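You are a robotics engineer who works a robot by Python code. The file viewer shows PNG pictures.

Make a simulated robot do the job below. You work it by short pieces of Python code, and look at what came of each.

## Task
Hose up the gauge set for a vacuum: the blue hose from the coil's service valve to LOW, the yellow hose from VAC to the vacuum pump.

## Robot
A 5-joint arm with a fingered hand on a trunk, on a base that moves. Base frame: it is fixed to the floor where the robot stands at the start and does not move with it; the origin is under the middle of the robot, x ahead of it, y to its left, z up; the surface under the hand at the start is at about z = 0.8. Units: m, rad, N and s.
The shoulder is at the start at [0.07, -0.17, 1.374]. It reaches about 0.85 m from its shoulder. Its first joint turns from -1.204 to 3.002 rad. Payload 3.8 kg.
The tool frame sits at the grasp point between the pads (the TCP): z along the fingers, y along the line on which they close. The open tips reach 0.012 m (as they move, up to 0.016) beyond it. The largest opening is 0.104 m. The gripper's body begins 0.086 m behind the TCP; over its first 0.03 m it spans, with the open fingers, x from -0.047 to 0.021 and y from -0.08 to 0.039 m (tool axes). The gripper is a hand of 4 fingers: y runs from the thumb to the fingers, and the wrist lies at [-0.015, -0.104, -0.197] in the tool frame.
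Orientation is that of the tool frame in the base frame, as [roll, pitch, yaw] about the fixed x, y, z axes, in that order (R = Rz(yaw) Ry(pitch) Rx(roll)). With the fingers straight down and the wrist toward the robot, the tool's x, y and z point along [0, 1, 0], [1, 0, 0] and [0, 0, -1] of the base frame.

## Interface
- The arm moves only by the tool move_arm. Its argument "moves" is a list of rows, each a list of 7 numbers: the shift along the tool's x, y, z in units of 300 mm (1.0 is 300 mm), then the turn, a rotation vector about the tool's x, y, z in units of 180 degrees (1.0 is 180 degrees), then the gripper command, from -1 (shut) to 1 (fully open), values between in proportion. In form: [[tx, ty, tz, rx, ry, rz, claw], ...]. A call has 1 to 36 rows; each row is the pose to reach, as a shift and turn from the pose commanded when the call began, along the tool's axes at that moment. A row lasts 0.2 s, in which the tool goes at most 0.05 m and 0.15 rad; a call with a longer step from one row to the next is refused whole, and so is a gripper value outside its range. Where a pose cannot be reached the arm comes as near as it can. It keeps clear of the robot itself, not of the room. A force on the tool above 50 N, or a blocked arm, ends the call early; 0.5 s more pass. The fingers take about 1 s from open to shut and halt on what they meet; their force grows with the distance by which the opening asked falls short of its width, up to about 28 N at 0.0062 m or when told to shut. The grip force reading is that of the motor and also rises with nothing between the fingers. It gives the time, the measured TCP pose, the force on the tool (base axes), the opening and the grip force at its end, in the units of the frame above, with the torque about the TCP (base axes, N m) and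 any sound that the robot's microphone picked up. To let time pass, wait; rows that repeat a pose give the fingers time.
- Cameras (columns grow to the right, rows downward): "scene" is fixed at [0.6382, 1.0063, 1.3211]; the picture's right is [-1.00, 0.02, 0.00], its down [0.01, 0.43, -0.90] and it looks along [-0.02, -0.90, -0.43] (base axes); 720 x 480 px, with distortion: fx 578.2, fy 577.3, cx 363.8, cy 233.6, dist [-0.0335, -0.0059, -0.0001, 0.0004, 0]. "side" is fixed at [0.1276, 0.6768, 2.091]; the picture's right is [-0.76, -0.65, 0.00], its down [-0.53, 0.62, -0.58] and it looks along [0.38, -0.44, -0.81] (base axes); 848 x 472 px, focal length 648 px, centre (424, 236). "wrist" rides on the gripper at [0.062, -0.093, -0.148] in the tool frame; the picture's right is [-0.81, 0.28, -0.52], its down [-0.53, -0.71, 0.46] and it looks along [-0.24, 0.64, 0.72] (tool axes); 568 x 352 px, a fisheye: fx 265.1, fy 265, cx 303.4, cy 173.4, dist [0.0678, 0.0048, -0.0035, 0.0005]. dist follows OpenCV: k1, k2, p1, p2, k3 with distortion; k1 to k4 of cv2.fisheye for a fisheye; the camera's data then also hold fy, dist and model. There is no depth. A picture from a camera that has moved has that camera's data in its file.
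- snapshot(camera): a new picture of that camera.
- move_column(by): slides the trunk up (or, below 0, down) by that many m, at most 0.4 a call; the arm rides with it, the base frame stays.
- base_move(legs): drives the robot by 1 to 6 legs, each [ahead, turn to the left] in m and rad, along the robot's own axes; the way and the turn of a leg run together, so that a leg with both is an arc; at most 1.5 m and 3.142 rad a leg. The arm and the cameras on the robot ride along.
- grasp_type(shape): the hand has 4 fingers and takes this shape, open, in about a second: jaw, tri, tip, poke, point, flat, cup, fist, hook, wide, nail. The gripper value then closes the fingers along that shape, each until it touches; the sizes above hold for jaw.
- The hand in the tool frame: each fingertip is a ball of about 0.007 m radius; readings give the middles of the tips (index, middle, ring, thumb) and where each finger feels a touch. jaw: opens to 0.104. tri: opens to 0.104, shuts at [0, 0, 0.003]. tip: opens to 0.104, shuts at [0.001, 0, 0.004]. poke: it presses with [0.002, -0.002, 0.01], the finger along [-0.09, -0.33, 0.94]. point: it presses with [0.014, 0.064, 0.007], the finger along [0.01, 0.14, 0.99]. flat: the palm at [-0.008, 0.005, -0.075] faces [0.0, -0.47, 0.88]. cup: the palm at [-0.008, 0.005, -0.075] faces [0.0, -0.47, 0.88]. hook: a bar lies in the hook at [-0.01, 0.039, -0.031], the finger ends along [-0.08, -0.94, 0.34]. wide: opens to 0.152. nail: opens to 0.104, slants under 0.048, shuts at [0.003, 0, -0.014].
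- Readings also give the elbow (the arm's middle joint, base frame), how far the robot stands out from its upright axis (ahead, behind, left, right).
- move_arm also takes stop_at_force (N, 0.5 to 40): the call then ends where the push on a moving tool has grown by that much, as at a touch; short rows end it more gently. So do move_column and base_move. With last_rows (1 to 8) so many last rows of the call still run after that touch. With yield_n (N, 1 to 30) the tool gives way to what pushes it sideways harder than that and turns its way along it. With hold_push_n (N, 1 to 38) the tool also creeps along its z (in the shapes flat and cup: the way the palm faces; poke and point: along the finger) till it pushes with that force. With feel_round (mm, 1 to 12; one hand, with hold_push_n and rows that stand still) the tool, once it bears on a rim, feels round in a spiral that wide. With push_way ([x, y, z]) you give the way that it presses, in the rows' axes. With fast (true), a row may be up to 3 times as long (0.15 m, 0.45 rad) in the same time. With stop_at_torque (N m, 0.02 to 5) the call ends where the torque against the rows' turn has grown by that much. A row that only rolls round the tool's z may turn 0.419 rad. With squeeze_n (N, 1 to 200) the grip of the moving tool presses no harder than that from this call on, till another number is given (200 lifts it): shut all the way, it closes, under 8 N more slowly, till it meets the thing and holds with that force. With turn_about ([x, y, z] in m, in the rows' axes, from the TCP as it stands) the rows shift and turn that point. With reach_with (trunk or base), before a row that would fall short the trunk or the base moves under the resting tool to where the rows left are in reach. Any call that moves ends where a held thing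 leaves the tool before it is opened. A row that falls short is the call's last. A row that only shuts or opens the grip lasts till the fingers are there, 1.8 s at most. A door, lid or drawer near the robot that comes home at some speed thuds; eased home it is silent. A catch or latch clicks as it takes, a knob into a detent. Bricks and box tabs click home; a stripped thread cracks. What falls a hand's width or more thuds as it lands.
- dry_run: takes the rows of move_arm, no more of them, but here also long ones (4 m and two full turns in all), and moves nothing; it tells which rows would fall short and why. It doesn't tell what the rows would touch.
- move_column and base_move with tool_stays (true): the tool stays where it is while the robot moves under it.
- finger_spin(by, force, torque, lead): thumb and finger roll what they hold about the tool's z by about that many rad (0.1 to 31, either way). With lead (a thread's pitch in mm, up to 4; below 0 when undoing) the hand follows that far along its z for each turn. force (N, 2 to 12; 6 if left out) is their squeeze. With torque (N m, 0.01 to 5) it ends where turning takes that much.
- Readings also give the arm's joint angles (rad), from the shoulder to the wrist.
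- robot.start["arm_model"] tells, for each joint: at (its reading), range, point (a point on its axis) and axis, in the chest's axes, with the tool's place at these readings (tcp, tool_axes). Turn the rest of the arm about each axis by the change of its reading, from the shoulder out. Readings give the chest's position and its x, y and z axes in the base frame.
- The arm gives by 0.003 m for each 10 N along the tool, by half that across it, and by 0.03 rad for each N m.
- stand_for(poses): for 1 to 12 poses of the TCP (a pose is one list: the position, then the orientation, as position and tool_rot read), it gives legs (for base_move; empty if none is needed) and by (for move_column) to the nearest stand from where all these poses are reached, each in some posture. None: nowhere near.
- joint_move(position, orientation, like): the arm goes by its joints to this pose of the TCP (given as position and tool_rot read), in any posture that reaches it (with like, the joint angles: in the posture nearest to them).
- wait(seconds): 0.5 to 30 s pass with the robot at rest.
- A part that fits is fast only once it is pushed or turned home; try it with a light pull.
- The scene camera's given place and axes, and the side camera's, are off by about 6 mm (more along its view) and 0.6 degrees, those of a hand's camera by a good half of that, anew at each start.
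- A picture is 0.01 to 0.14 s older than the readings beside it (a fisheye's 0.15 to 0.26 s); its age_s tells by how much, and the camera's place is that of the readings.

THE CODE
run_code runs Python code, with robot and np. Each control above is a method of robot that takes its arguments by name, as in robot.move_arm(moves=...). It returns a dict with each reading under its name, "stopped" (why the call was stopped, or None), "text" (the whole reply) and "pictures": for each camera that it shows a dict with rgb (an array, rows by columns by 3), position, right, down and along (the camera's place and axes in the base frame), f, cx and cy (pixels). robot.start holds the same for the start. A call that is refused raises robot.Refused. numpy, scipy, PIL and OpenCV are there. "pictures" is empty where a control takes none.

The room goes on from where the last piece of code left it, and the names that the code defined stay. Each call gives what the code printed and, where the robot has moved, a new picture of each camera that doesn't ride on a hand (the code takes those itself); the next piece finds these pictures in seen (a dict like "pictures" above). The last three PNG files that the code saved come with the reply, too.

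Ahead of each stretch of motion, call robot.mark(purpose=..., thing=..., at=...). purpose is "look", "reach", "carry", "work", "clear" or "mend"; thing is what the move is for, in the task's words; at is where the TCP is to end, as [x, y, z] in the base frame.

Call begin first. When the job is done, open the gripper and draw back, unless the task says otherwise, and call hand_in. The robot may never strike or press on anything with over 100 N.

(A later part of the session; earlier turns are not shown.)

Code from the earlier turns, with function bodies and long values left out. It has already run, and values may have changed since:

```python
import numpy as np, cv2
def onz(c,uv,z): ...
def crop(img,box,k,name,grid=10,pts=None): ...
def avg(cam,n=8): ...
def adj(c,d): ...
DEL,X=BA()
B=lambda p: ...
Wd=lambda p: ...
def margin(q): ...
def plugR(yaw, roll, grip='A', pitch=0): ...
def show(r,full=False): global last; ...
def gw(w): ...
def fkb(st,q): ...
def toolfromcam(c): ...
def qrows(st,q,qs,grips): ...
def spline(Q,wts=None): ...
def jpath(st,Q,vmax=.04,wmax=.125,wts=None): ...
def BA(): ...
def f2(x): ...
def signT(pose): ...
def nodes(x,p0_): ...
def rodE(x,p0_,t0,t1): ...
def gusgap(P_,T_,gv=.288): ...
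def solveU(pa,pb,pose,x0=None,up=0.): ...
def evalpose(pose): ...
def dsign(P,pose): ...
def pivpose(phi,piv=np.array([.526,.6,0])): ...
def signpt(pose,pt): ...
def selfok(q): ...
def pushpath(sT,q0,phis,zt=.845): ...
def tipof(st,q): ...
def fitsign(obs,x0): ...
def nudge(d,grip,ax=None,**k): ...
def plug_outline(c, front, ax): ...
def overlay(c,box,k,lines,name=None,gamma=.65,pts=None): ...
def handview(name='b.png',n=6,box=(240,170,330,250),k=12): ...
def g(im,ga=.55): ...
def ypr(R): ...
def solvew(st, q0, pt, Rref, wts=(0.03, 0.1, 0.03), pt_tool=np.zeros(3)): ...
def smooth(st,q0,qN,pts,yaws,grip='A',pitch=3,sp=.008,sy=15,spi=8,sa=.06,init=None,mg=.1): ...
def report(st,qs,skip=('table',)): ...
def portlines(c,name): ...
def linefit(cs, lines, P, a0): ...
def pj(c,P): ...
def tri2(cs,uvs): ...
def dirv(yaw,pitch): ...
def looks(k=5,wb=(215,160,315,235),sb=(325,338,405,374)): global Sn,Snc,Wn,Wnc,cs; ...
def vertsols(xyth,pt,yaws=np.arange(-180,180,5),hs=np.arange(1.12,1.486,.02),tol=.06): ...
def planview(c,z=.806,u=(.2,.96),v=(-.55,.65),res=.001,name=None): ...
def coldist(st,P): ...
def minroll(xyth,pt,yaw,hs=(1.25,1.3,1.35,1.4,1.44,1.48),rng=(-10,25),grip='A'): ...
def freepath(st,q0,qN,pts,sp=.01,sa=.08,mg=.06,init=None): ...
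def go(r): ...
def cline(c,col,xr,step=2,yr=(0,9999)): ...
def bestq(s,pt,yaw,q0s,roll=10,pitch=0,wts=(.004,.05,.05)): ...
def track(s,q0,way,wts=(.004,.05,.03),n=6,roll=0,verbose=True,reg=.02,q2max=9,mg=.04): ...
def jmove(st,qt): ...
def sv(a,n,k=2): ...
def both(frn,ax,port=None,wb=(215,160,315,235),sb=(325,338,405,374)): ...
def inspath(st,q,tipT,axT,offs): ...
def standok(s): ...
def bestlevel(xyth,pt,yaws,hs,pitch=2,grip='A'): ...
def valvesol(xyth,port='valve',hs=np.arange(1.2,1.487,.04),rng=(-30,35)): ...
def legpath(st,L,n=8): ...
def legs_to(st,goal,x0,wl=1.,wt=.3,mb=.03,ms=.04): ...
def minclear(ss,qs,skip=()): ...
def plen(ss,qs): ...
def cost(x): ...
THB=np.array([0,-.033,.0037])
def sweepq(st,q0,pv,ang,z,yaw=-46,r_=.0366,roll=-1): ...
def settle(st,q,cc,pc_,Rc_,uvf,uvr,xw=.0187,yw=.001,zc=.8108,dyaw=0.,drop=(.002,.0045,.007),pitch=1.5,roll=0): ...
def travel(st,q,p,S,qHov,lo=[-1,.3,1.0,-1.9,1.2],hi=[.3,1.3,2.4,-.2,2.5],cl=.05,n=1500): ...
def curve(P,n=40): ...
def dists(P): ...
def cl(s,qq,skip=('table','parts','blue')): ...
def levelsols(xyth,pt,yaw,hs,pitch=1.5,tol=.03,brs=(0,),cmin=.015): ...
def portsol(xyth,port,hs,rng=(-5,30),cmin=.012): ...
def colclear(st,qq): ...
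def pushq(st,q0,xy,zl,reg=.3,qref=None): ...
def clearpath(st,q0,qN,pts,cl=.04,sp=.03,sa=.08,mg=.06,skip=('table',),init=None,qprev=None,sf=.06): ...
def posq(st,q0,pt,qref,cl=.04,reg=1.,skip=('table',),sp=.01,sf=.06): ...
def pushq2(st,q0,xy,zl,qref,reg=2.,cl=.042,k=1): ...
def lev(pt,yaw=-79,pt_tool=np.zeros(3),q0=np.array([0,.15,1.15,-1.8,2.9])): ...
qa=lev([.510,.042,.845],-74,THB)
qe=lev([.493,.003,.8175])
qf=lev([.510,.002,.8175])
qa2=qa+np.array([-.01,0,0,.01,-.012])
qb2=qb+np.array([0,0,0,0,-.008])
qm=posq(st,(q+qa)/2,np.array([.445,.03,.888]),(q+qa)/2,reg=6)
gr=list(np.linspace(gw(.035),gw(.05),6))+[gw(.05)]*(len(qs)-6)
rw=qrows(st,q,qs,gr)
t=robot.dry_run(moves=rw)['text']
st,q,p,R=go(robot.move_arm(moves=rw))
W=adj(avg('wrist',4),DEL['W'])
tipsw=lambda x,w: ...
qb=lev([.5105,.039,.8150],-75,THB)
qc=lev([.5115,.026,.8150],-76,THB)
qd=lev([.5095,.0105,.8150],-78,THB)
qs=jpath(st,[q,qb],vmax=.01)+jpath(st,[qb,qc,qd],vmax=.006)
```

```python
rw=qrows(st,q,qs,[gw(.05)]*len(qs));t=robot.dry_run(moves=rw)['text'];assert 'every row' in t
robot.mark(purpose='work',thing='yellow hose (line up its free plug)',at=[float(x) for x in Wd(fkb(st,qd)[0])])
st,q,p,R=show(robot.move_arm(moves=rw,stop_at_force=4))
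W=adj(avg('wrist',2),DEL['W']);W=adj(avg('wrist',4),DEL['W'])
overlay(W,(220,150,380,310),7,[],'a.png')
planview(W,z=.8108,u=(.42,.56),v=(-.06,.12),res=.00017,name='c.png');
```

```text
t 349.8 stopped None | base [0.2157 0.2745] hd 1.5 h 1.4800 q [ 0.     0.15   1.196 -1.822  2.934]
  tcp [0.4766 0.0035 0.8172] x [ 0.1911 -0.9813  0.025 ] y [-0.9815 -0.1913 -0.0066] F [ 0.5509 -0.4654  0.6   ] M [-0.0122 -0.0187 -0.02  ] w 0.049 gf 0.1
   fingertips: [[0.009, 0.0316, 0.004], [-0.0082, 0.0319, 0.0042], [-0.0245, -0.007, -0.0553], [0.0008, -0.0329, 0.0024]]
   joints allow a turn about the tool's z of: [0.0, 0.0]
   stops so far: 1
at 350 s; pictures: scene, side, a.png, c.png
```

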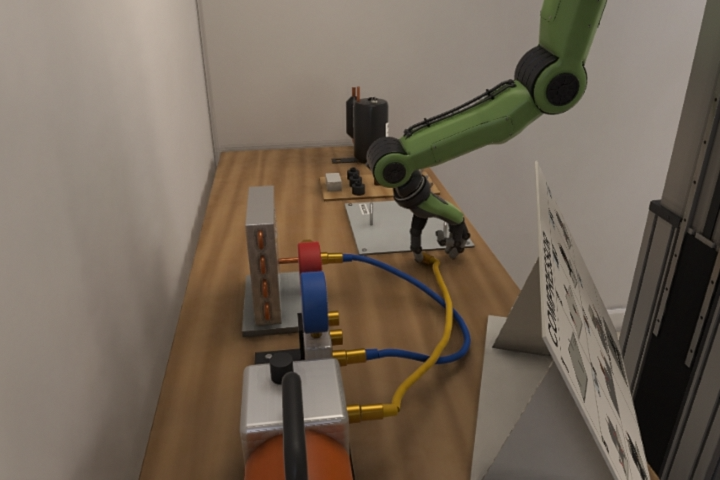

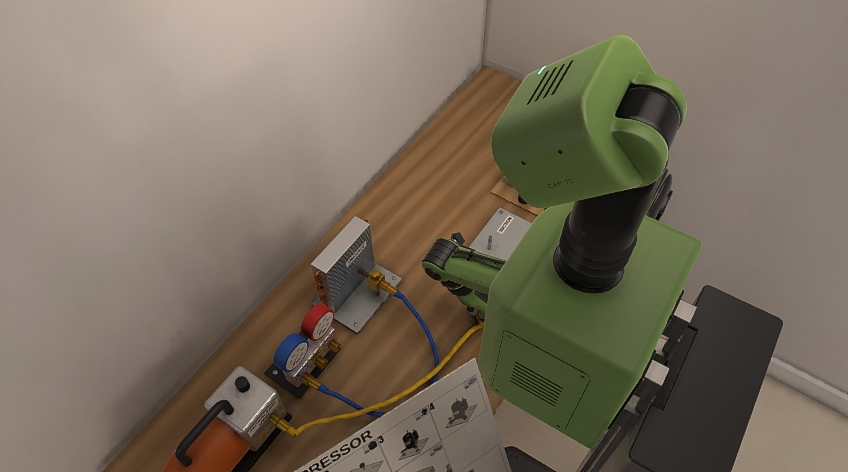

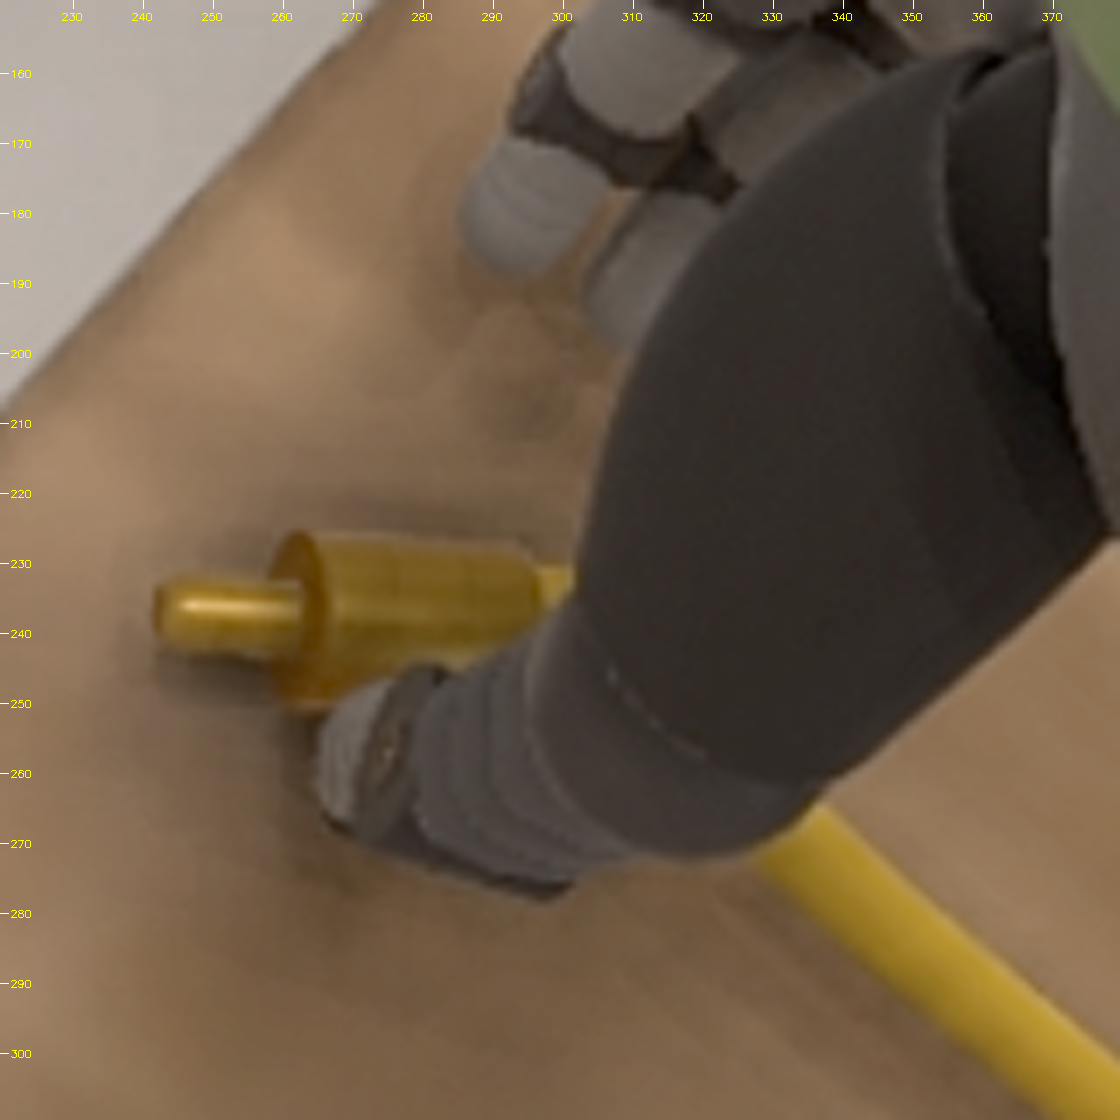

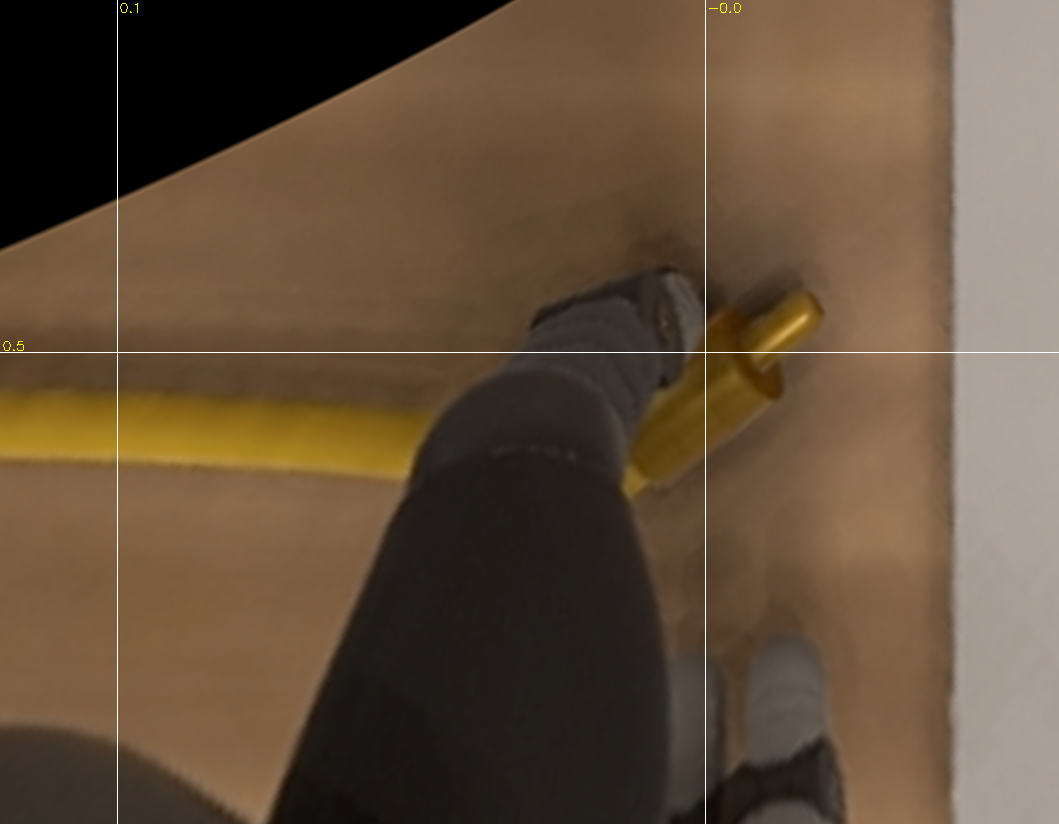

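```python
qe=lev([.490,.008,.8175]);qf=lev([.511,.006,.8175],-80)
qs=jpath(st,[q,qe,qf],vmax=.005);report(st,qs)
gr=[gw(.046),gw(.04),gw(.035)]+[gw(.031)]*(len(qs)-3)
rw=qrows(st,q,qs,gr);t=robot.dry_run(moves=rw)['text'];assert 'every row' in t
st,q,p,R=show(robot.move_arm(moves=rw,stop_at_force=4))
c,cc=handview('a.png');W=cc;S=adj(avg('scene',5),DEL['S']);D=adj(avg('side',5),DEL['D'])
planview(W,z=.8108,u=(.42,.56),v=(-.06,.12),res=.00017,name='c.png');planview(S,z=.8108,u=(.42,.56),v=(-.06,.2),res=.00025,name='b.png');
```

```text
[ 0.01  0.15  1.19 -1.82  2.94] [0.478 0.005 0.817] [-79.   2.  -0.] self 0.29 {'parts': 0.048}
[ 0.02  0.15  1.17 -1.82  2.94] [0.482 0.006 0.817] [-79.   1.  -0.] self 0.29 {'parts': 0.049}
[ 0.04  0.14  1.16 -1.82  2.94] [0.487 0.007 0.817] [-80.   1.  -0.] self 0.28 {'parts': 0.05}
[ 0.05  0.14  1.14 -1.82  2.95] [0.492 0.008 0.818] [-80.   1.  -0.] self 0.28 {'parts': 0.051}
[ 0.07  0.14  1.12 -1.82  2.95] [0.496 0.008 0.818] [-80.   1.  -0.] self 0.28 {'parts': 0.051}
[ 0.08  0.14  1.1  -1.81  2.95] [0.501 0.008 0.818] [-80.   1.  -0.] self 0.28 {'parts': 0.051}
[ 0.1   0.14  1.08 -1.81  2.95] [0.506 0.007 0.817] [-80.   1.  -0.] self 0.28 {'parts': 0.05, 'blue': 0.08}
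[ 0.11  0.14  1.06 -1.81  2.95] [0.51  0.006 0.817] [-80.   1.  -0.] self 0.28 {'parts': 0.05, 'blue': 0.079}
[ 0.12  0.14  1.05 -1.81  2.95] [0.511 0.006 0.818] [-80.   1.  -0.] self 0.28 {'parts': 0.049, 'blue': 0.079}
t 352.1 stopped None | base [0.2156 0.2748] hd 1.5 h 1.4788 q [ 0.115  0.147  1.052 -1.805  2.934]
  tcp [0.5093 0.004  0.8176] x [ 0.1724 -0.9848  0.021 ] y [-0.985  -0.1724  0.0036] F [ 0.1446  0.3861 -0.3   ] M [-0.0077  0.021  -0.01  ] w 0.0315 gf 0.1
   fingertips: [[0.0093, 0.023, 0.0041], [-0.0079, 0.022, 0.0043], [-0.0257, -0.0074, -0.0557], [-0.0001, -0.023, 0.0035]]
   joints allow a turn about the tool's z of: [0.0, 0.0]
   stops so far: 1
at 352 s; pictures: scene, side, a.png, c.png, b.png
```

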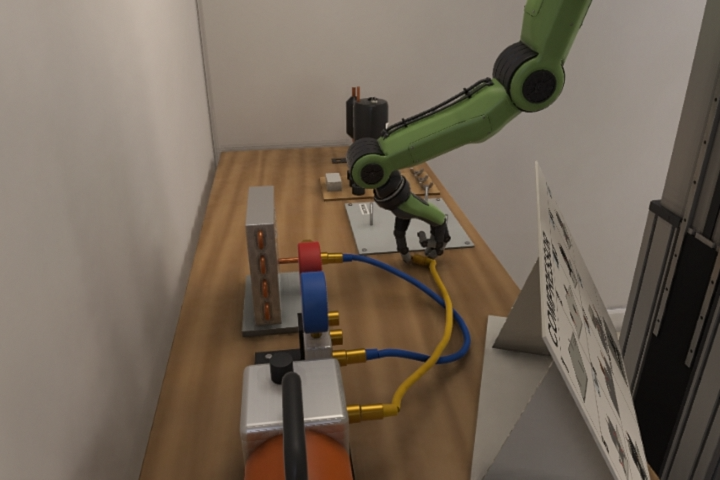

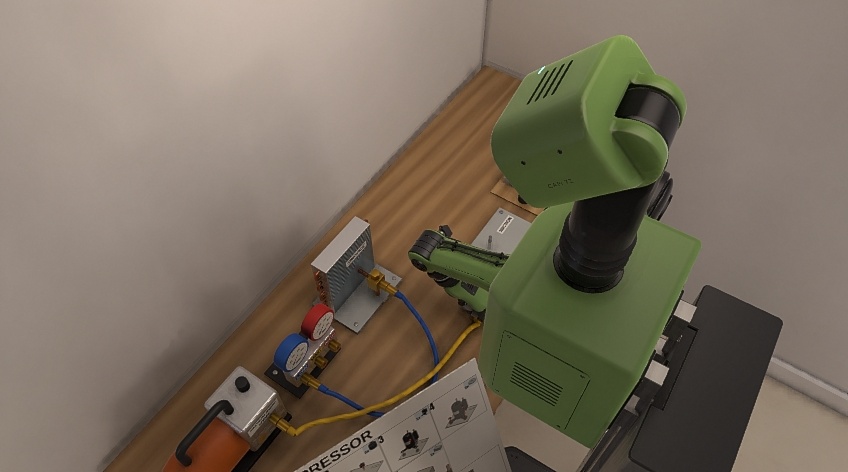

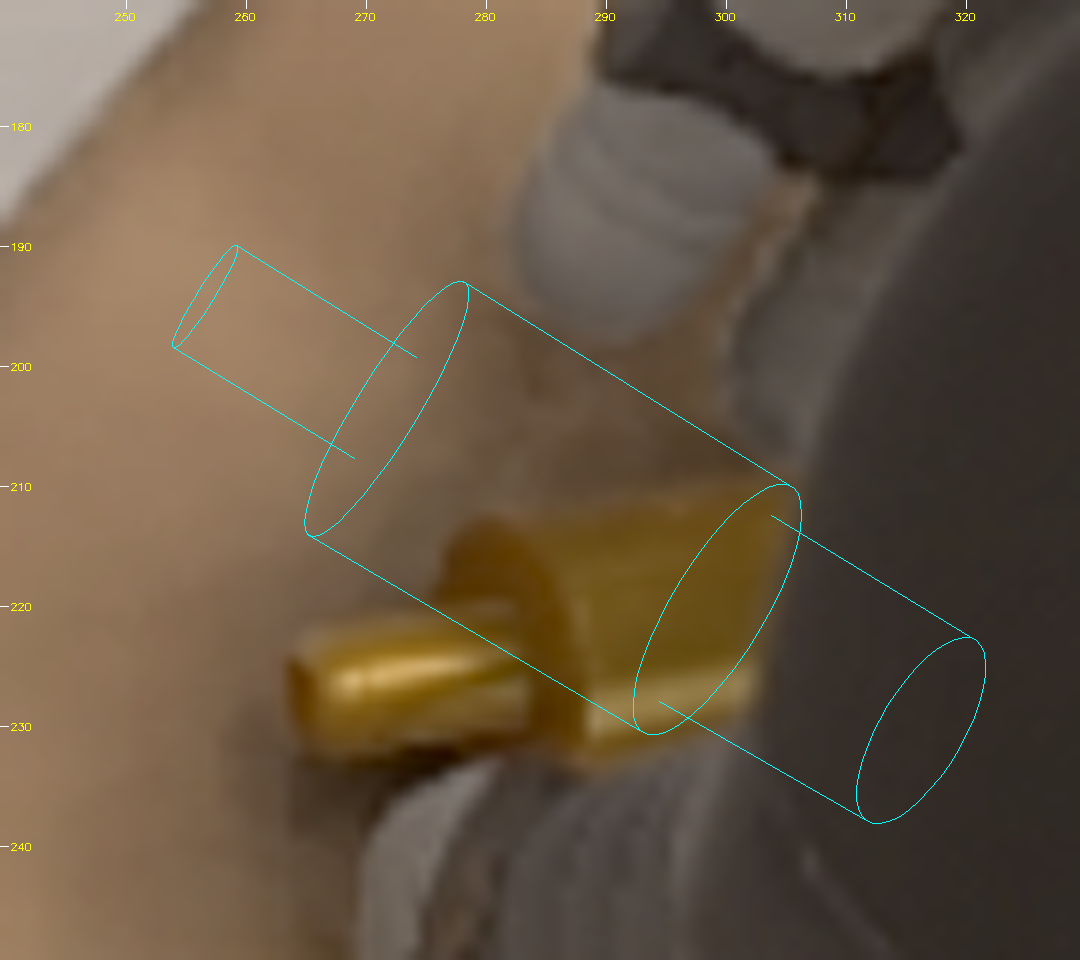

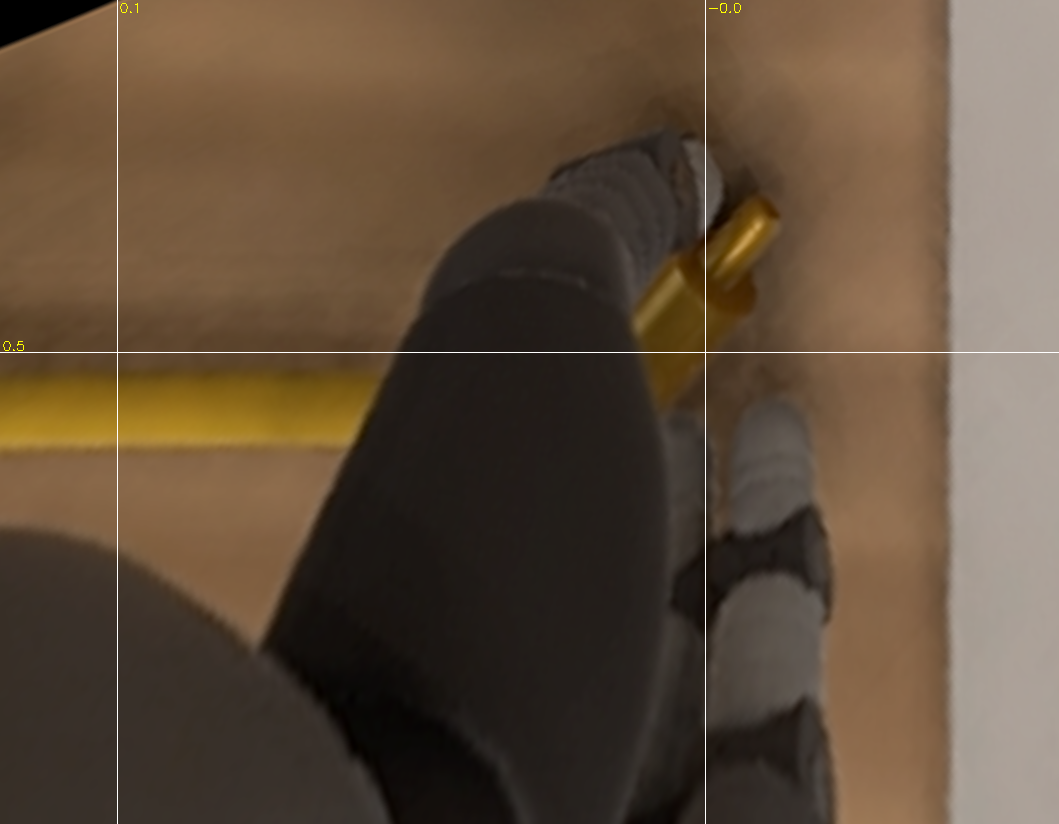

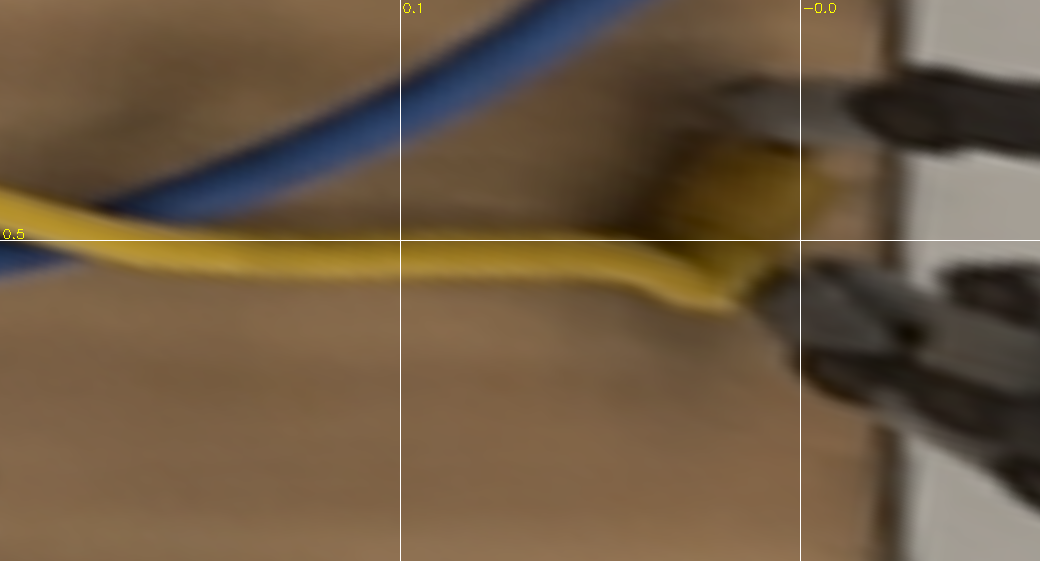

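```python
fr=B(onz(W,(282,223.5),.8108));tp=B(onz(W,(265,228),.8108));print(fr,tp,np.degrees(np.arctan2(*(tp-fr)[1::-1])))
pv=fr[:2]-.0397*dirv(-38,0)[:2];print(pv)
off=fkb(st,q)[0]-p;print(off)
THB2=np.array([0,-.023,.0035])
P=[np.r_[.523,.0135]]+[pv+.034*dirv(a,0)[:2] for a in(-14,-28,-42,-57)]
Q=[lev(np.r_[x+off[:2],.814],-80,THB2) for x in P]
qg=lev(np.r_[pv+.0205*dirv(-83,0)[:2]+off[:2],.8175],-82)
qs=jpath(st,[q]+Q,vmax=.006)+jpath(st,[Q[-1],qg],vmax=.006);report(st,qs)
rw=qrows(st,q,qs,[gw(.031)]*len(qs));t=robot.dry_run(moves=rw)['text'];assert 'every row' in t
st,q,p,R=show(robot.move_arm(moves=rw,stop_at_force=4))
c,cc=handview('a.png');W=cc;S=adj(avg('scene',5),DEL['S']);pc_,Rc_=toolfromcam(c)
planview(W,z=.8108,u=(.42,.56),v=(-.06,.12),res=.00017,name='c.png');planview(S,z=.8108,u=(.42,.56),v=(-.06,.2),res=.00025,name='b.png');
```

```text
[ 0.5132 -0.002   0.8108] [ 0.5247 -0.0103  0.8108] -35.904875924096906
[0.4819 0.0225]
[-0.0012  0.0007 -0.0022]
[ 0.11  0.15  1.07 -1.81  2.94] [0.507 0.006 0.816] [-80.   1.   0.] self 0.29 {'parts': 0.049, 'blue': 0.079}
[ 0.09  0.14  1.1  -1.82  2.95] [0.503 0.008 0.817] [-80.   1.   0.] self 0.28 {'parts': 0.052}
[ 0.07  0.14  1.12 -1.82  2.95] [0.498 0.011 0.818] [-80.   1.  -0.] self 0.28 {'parts': 0.054}
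[ 0.05  0.14  1.14 -1.83  2.96] [0.493 0.012 0.818] [-80.   1.  -0.] self 0.28 {'parts': 0.056}
[ 0.04  0.14  1.15 -1.83  2.95] [0.49  0.008 0.817] [-80.   2.   0.] self 0.28 {'parts': 0.051}
[ 0.04  0.15  1.15 -1.82  2.93] [0.488 0.003 0.818] [-79.   2.   0.] self 0.29 {'parts': 0.045}
[ 0.03  0.16  1.16 -1.82  2.92] [ 0.485 -0.002  0.818] [-79.   2.   0.] self 0.30 {'parts': 0.04}
[ 0.02  0.17  1.17 -1.82  2.91] [ 0.481 -0.006  0.818] [-78.   2.   0.] self 0.31 {'parts': 0.036}
[ 0.01  0.17  1.18 -1.82  2.9 ] [ 0.478 -0.009  0.818] [-78.   2.   0.] self 0.31 {'parts': 0.033}
[ 0.    0.17  1.19 -1.82  2.9 ] [ 0.477 -0.01   0.818] [-77.   2.   0.] self 0.31 {'parts': 0.032}
[ 0.01  0.17  1.18 -1.82  2.9 ] [ 0.477 -0.009  0.818] [-78.   2.   0.] self 0.31 {'parts': 0.033}
[ 0.01  0.17  1.18 -1.82  2.91] [ 0.479 -0.005  0.818] [-78.   2.   0.] self 0.31 {'parts': 0.037}
[ 0.02  0.16  1.17 -1.83  2.92] [ 0.481 -0.001  0.817] [-79.   2.   0.] self 0.30 {'parts': 0.041}
[ 0.02  0.15  1.17 -1.83  2.93] [0.483 0.002 0.817] [-79.   2.   0.] self 0.29 {'parts': 0.044}
[ 0.03  0.15  1.17 -1.83  2.94] [0.483 0.003 0.817] [-79.   2.   0.] self 0.29 {'parts': 0.046}
t 355.6 stopped None | base [0.216  0.2748] hd 1.5 h 1.4788 q [ 0.031  0.152  1.166 -1.833  2.941]
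  tcp [0.4854 0.002  0.8193] x [ 0.1832 -0.9826  0.03  ] y [-0.9831 -0.1831  0.0066] F [-0.156  -0.4855 -0.4   ] M [-0.0088  0.0111  0.01  ] w 0.0312 gf 0.1
   fingertips: [[0.0093, 0.023, 0.0041], [-0.0079, 0.022, 0.0043], [-0.025, -0.0072, -0.0551], [-0.0001, -0.023, 0.0035]]
   joints allow a turn about the tool's z of: [0.0, 0.0]
   stops so far: 1
at 356 s; pictures: scene, side, a.png, c.png, b.png
```

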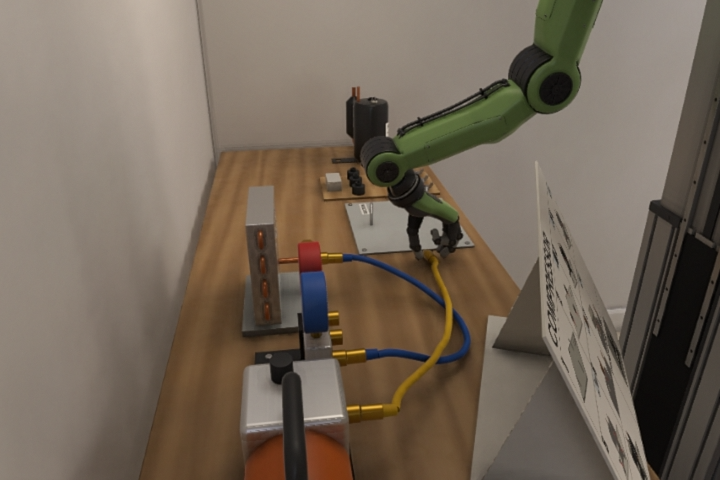

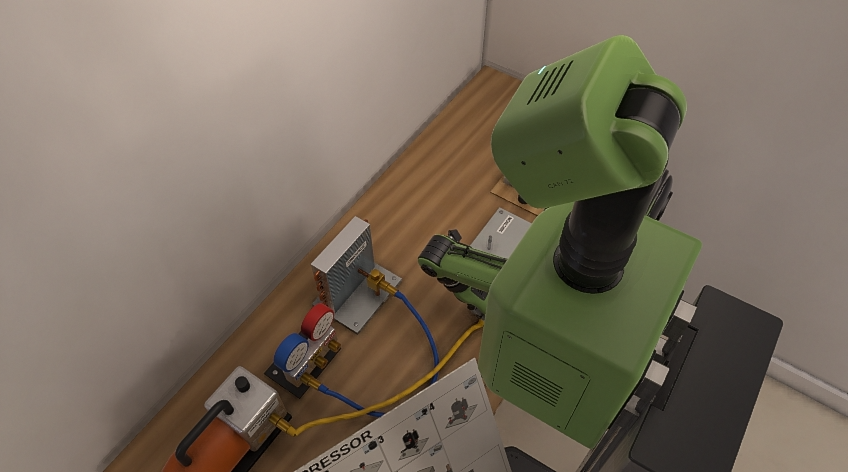

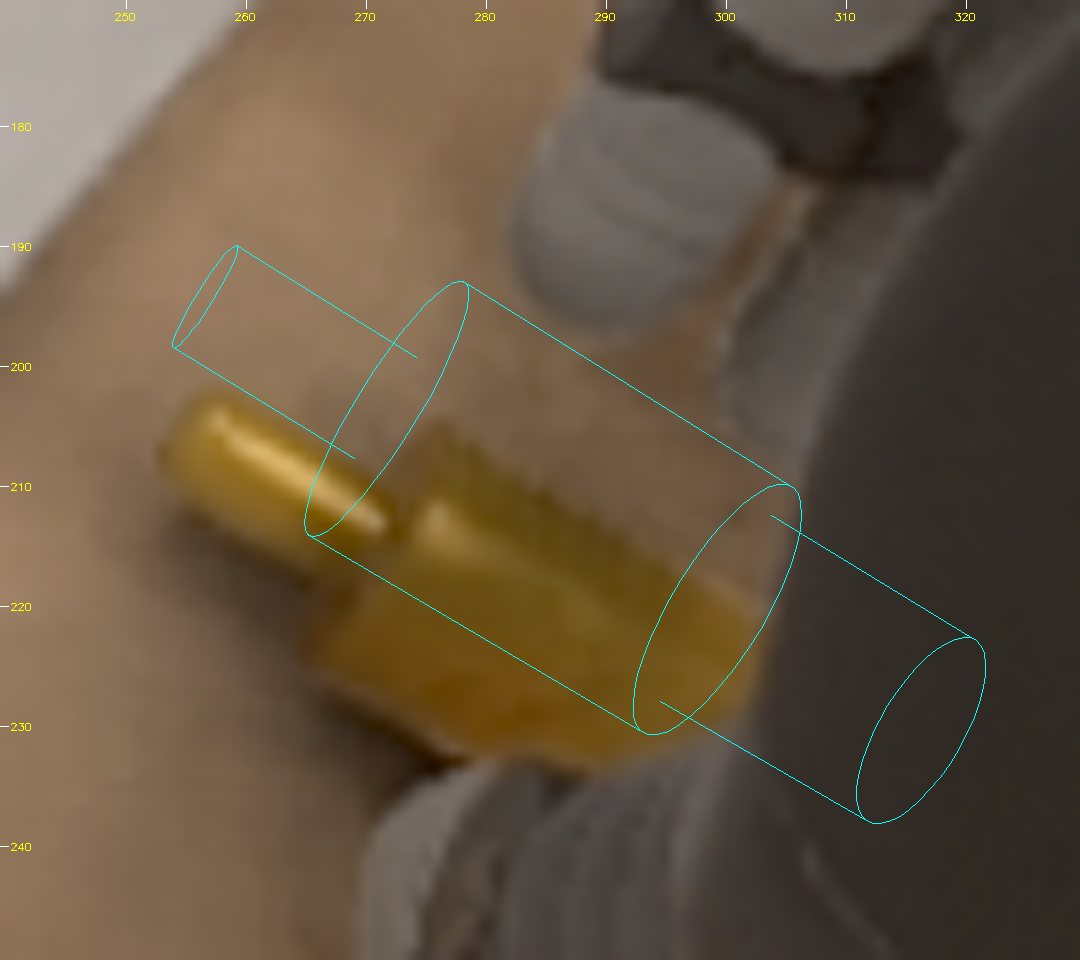

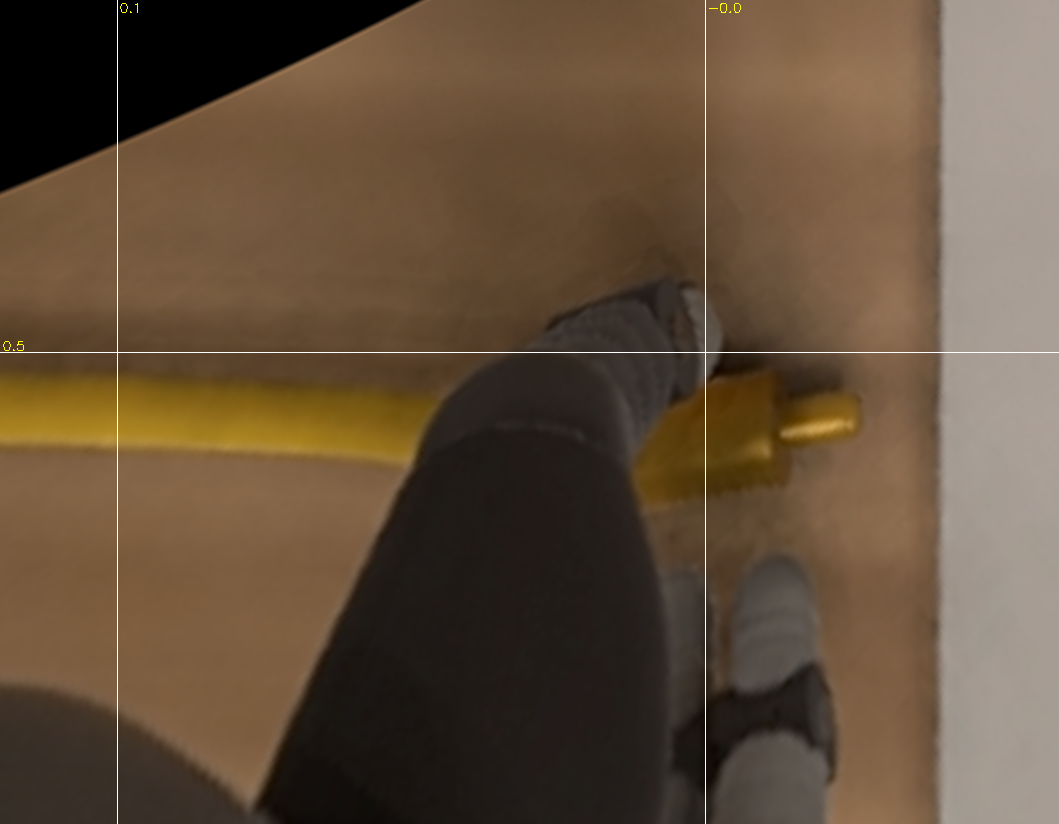

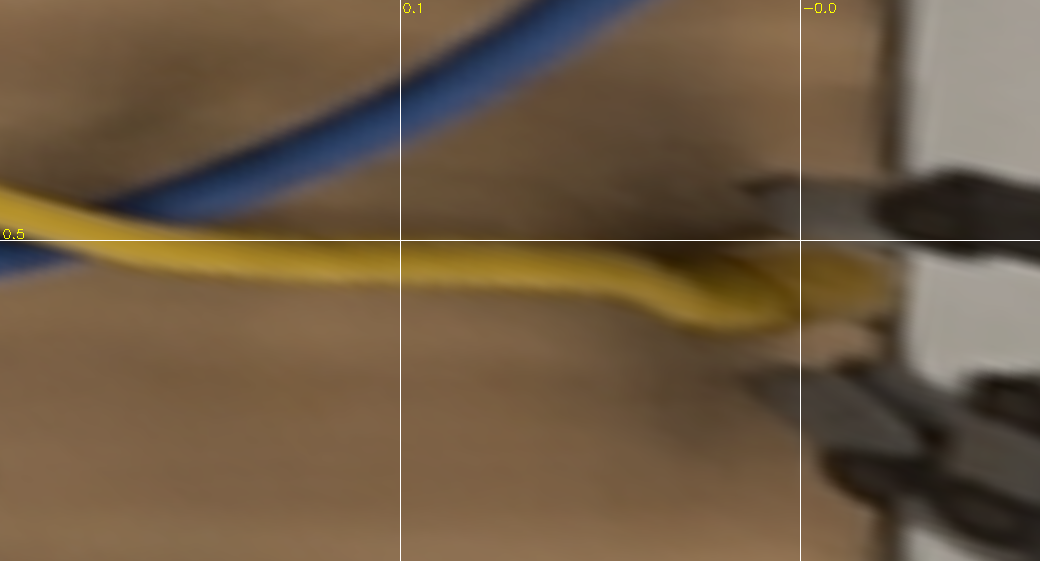

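```python
qs=settle(st,q,cc,pc_,Rc_,(271,215.2),(298,231.5),xw=.0187,dyaw=-1.5,drop=(.003,.006,.0085))
print(p,fkb(st,q)[0])
rw=qrows(st,q,qs,[gw(.031)]*3);t=robot.dry_run(moves=rw)['text'];assert 'every row' in t
robot.mark(purpose='reach',thing='yellow hose (free plug)',at=[float(x) for x in Wd(fkb(st,qs[-1])[0])])
st,q,p,R=show(robot.move_arm(moves=rw,stop_at_force=2.5))
c,cc=handview('a.png');pc_,Rc_=toolfromcam(c)
```

```text
front in tool [ 0.0138 -0.0019  0.0099] len 0.024 plug yaw -81.3 hand [-79.5559   1.7838   0.2732]
shift [0.0024 0.0051]
[ 0.07  0.14  1.1  -1.84  2.96] [0.488 0.008 0.816] [-81.   2.   2.] self 0.28 {'parts': 0.052}
[ 0.07  0.14  1.08 -1.82  2.96] [0.488 0.008 0.813] [-81.   2.   2.] self 0.28 {'parts': 0.052}
[ 0.08  0.14  1.07 -1.81  2.96] [0.488 0.008 0.81 ] [-81.   2.   2.] self 0.28 {'parts': 0.052, 'blue': 0.079}
[0.4854 0.002  0.8193] [0.4854 0.0031 0.8187]
t 356.6 stopped None | base [0.2157 0.2747] hd 1.5 h 1.4788 q [ 0.073  0.138  1.08  -1.815  2.964]
  tcp [0.4872 0.0079 0.8117] x [ 0.1557 -0.9874  0.027 ] y [-0.9876 -0.155   0.0246] F [ 0.1648 -0.3207  1.3   ] M [-0.0099  0.0011  0.01  ] w 0.0316 gf 0.2
   fingertips: [[0.0093, 0.023, 0.0041], [-0.0079, 0.022, 0.0043], [-0.025, -0.0072, -0.0551], [-0.0001, -0.023, 0.0035]]
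   touch: [-, -, -, [0.0042, -0.0258, 0.012]]
   joints allow a turn about the tool's z of: [0.0, 0.0]
   stops so far: 1
at 357 s; pictures: scene, side, a.png
```

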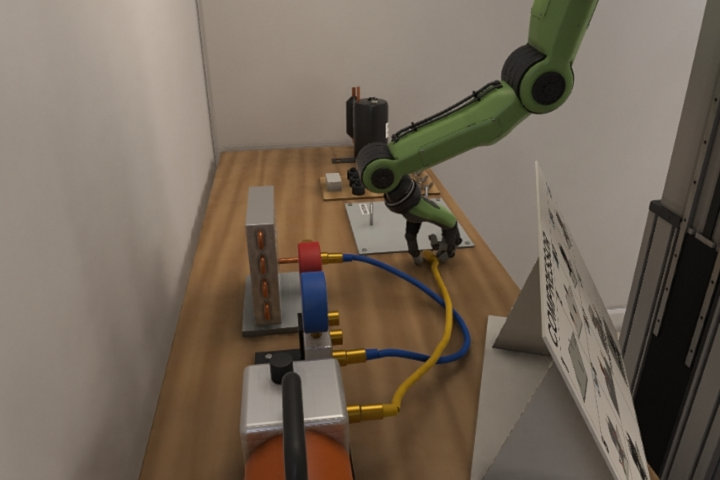

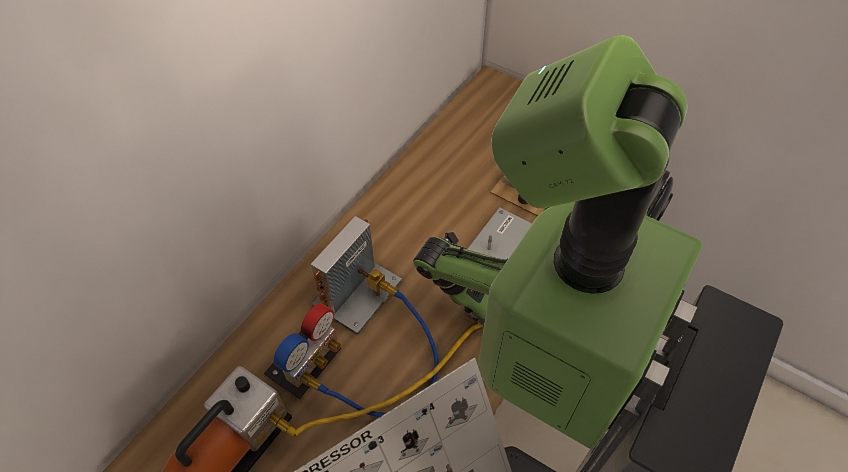

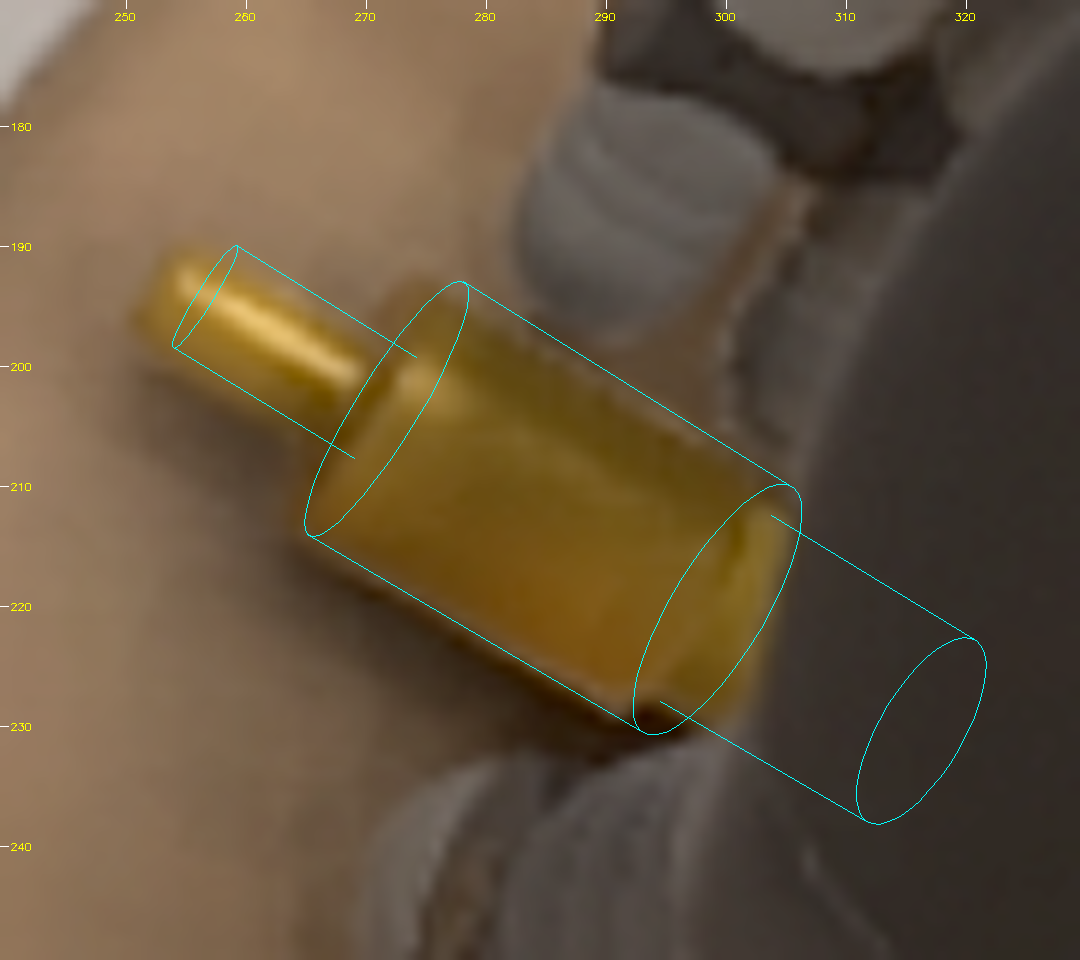

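```python
rw=[[.0008/.3,0,.0008/.3,0,0,0,gw(.024)],[.0008/.3,0,.0010/.3,0,0,0,-1],[.0008/.3,0,.0010/.3,0,0,0,-1]]
st,q,p,R=show(robot.move_arm(moves=rw,squeeze_n=24))
c,cc=handview('a.png');pc_,Rc_=toolfromcam(c);S=adj(avg('scene',5),DEL['S'])
crop(g(S['rgb'],.7),(390,220,490,320),11,'b.png');
```

```text
t 357.8 stopped None | base [0.2155 0.2751] hd 1.5 h 1.4789 q [ 0.075  0.14   1.073 -1.808  2.962]
  tcp [0.4867 0.0086 0.811 ] x [ 0.1547 -0.9876  0.028 ] y [-0.9878 -0.154   0.0246] F [-0.5395  0.5647  1.4   ] M [ 0.0023  0.0199 -0.02  ] w 0.0177 gf 24.2
   fingertips: [[0.009, 0.0151, 0.0046], [-0.0087, 0.0134, 0.0033], [-0.0249, -0.0073, -0.0629], [0.001, -0.0108, 0.0011]]
   touch: [[0.0091, 0.0114, 0.0021], [-0.0089, 0.0097, 0.0019], -, [0.0016, -0.006, 0.0006]]
   joints allow a turn about the tool's z of: [0.0, 0.0]
   stops so far: 1
at 358 s; pictures: scene, side, a.png, b.png
```

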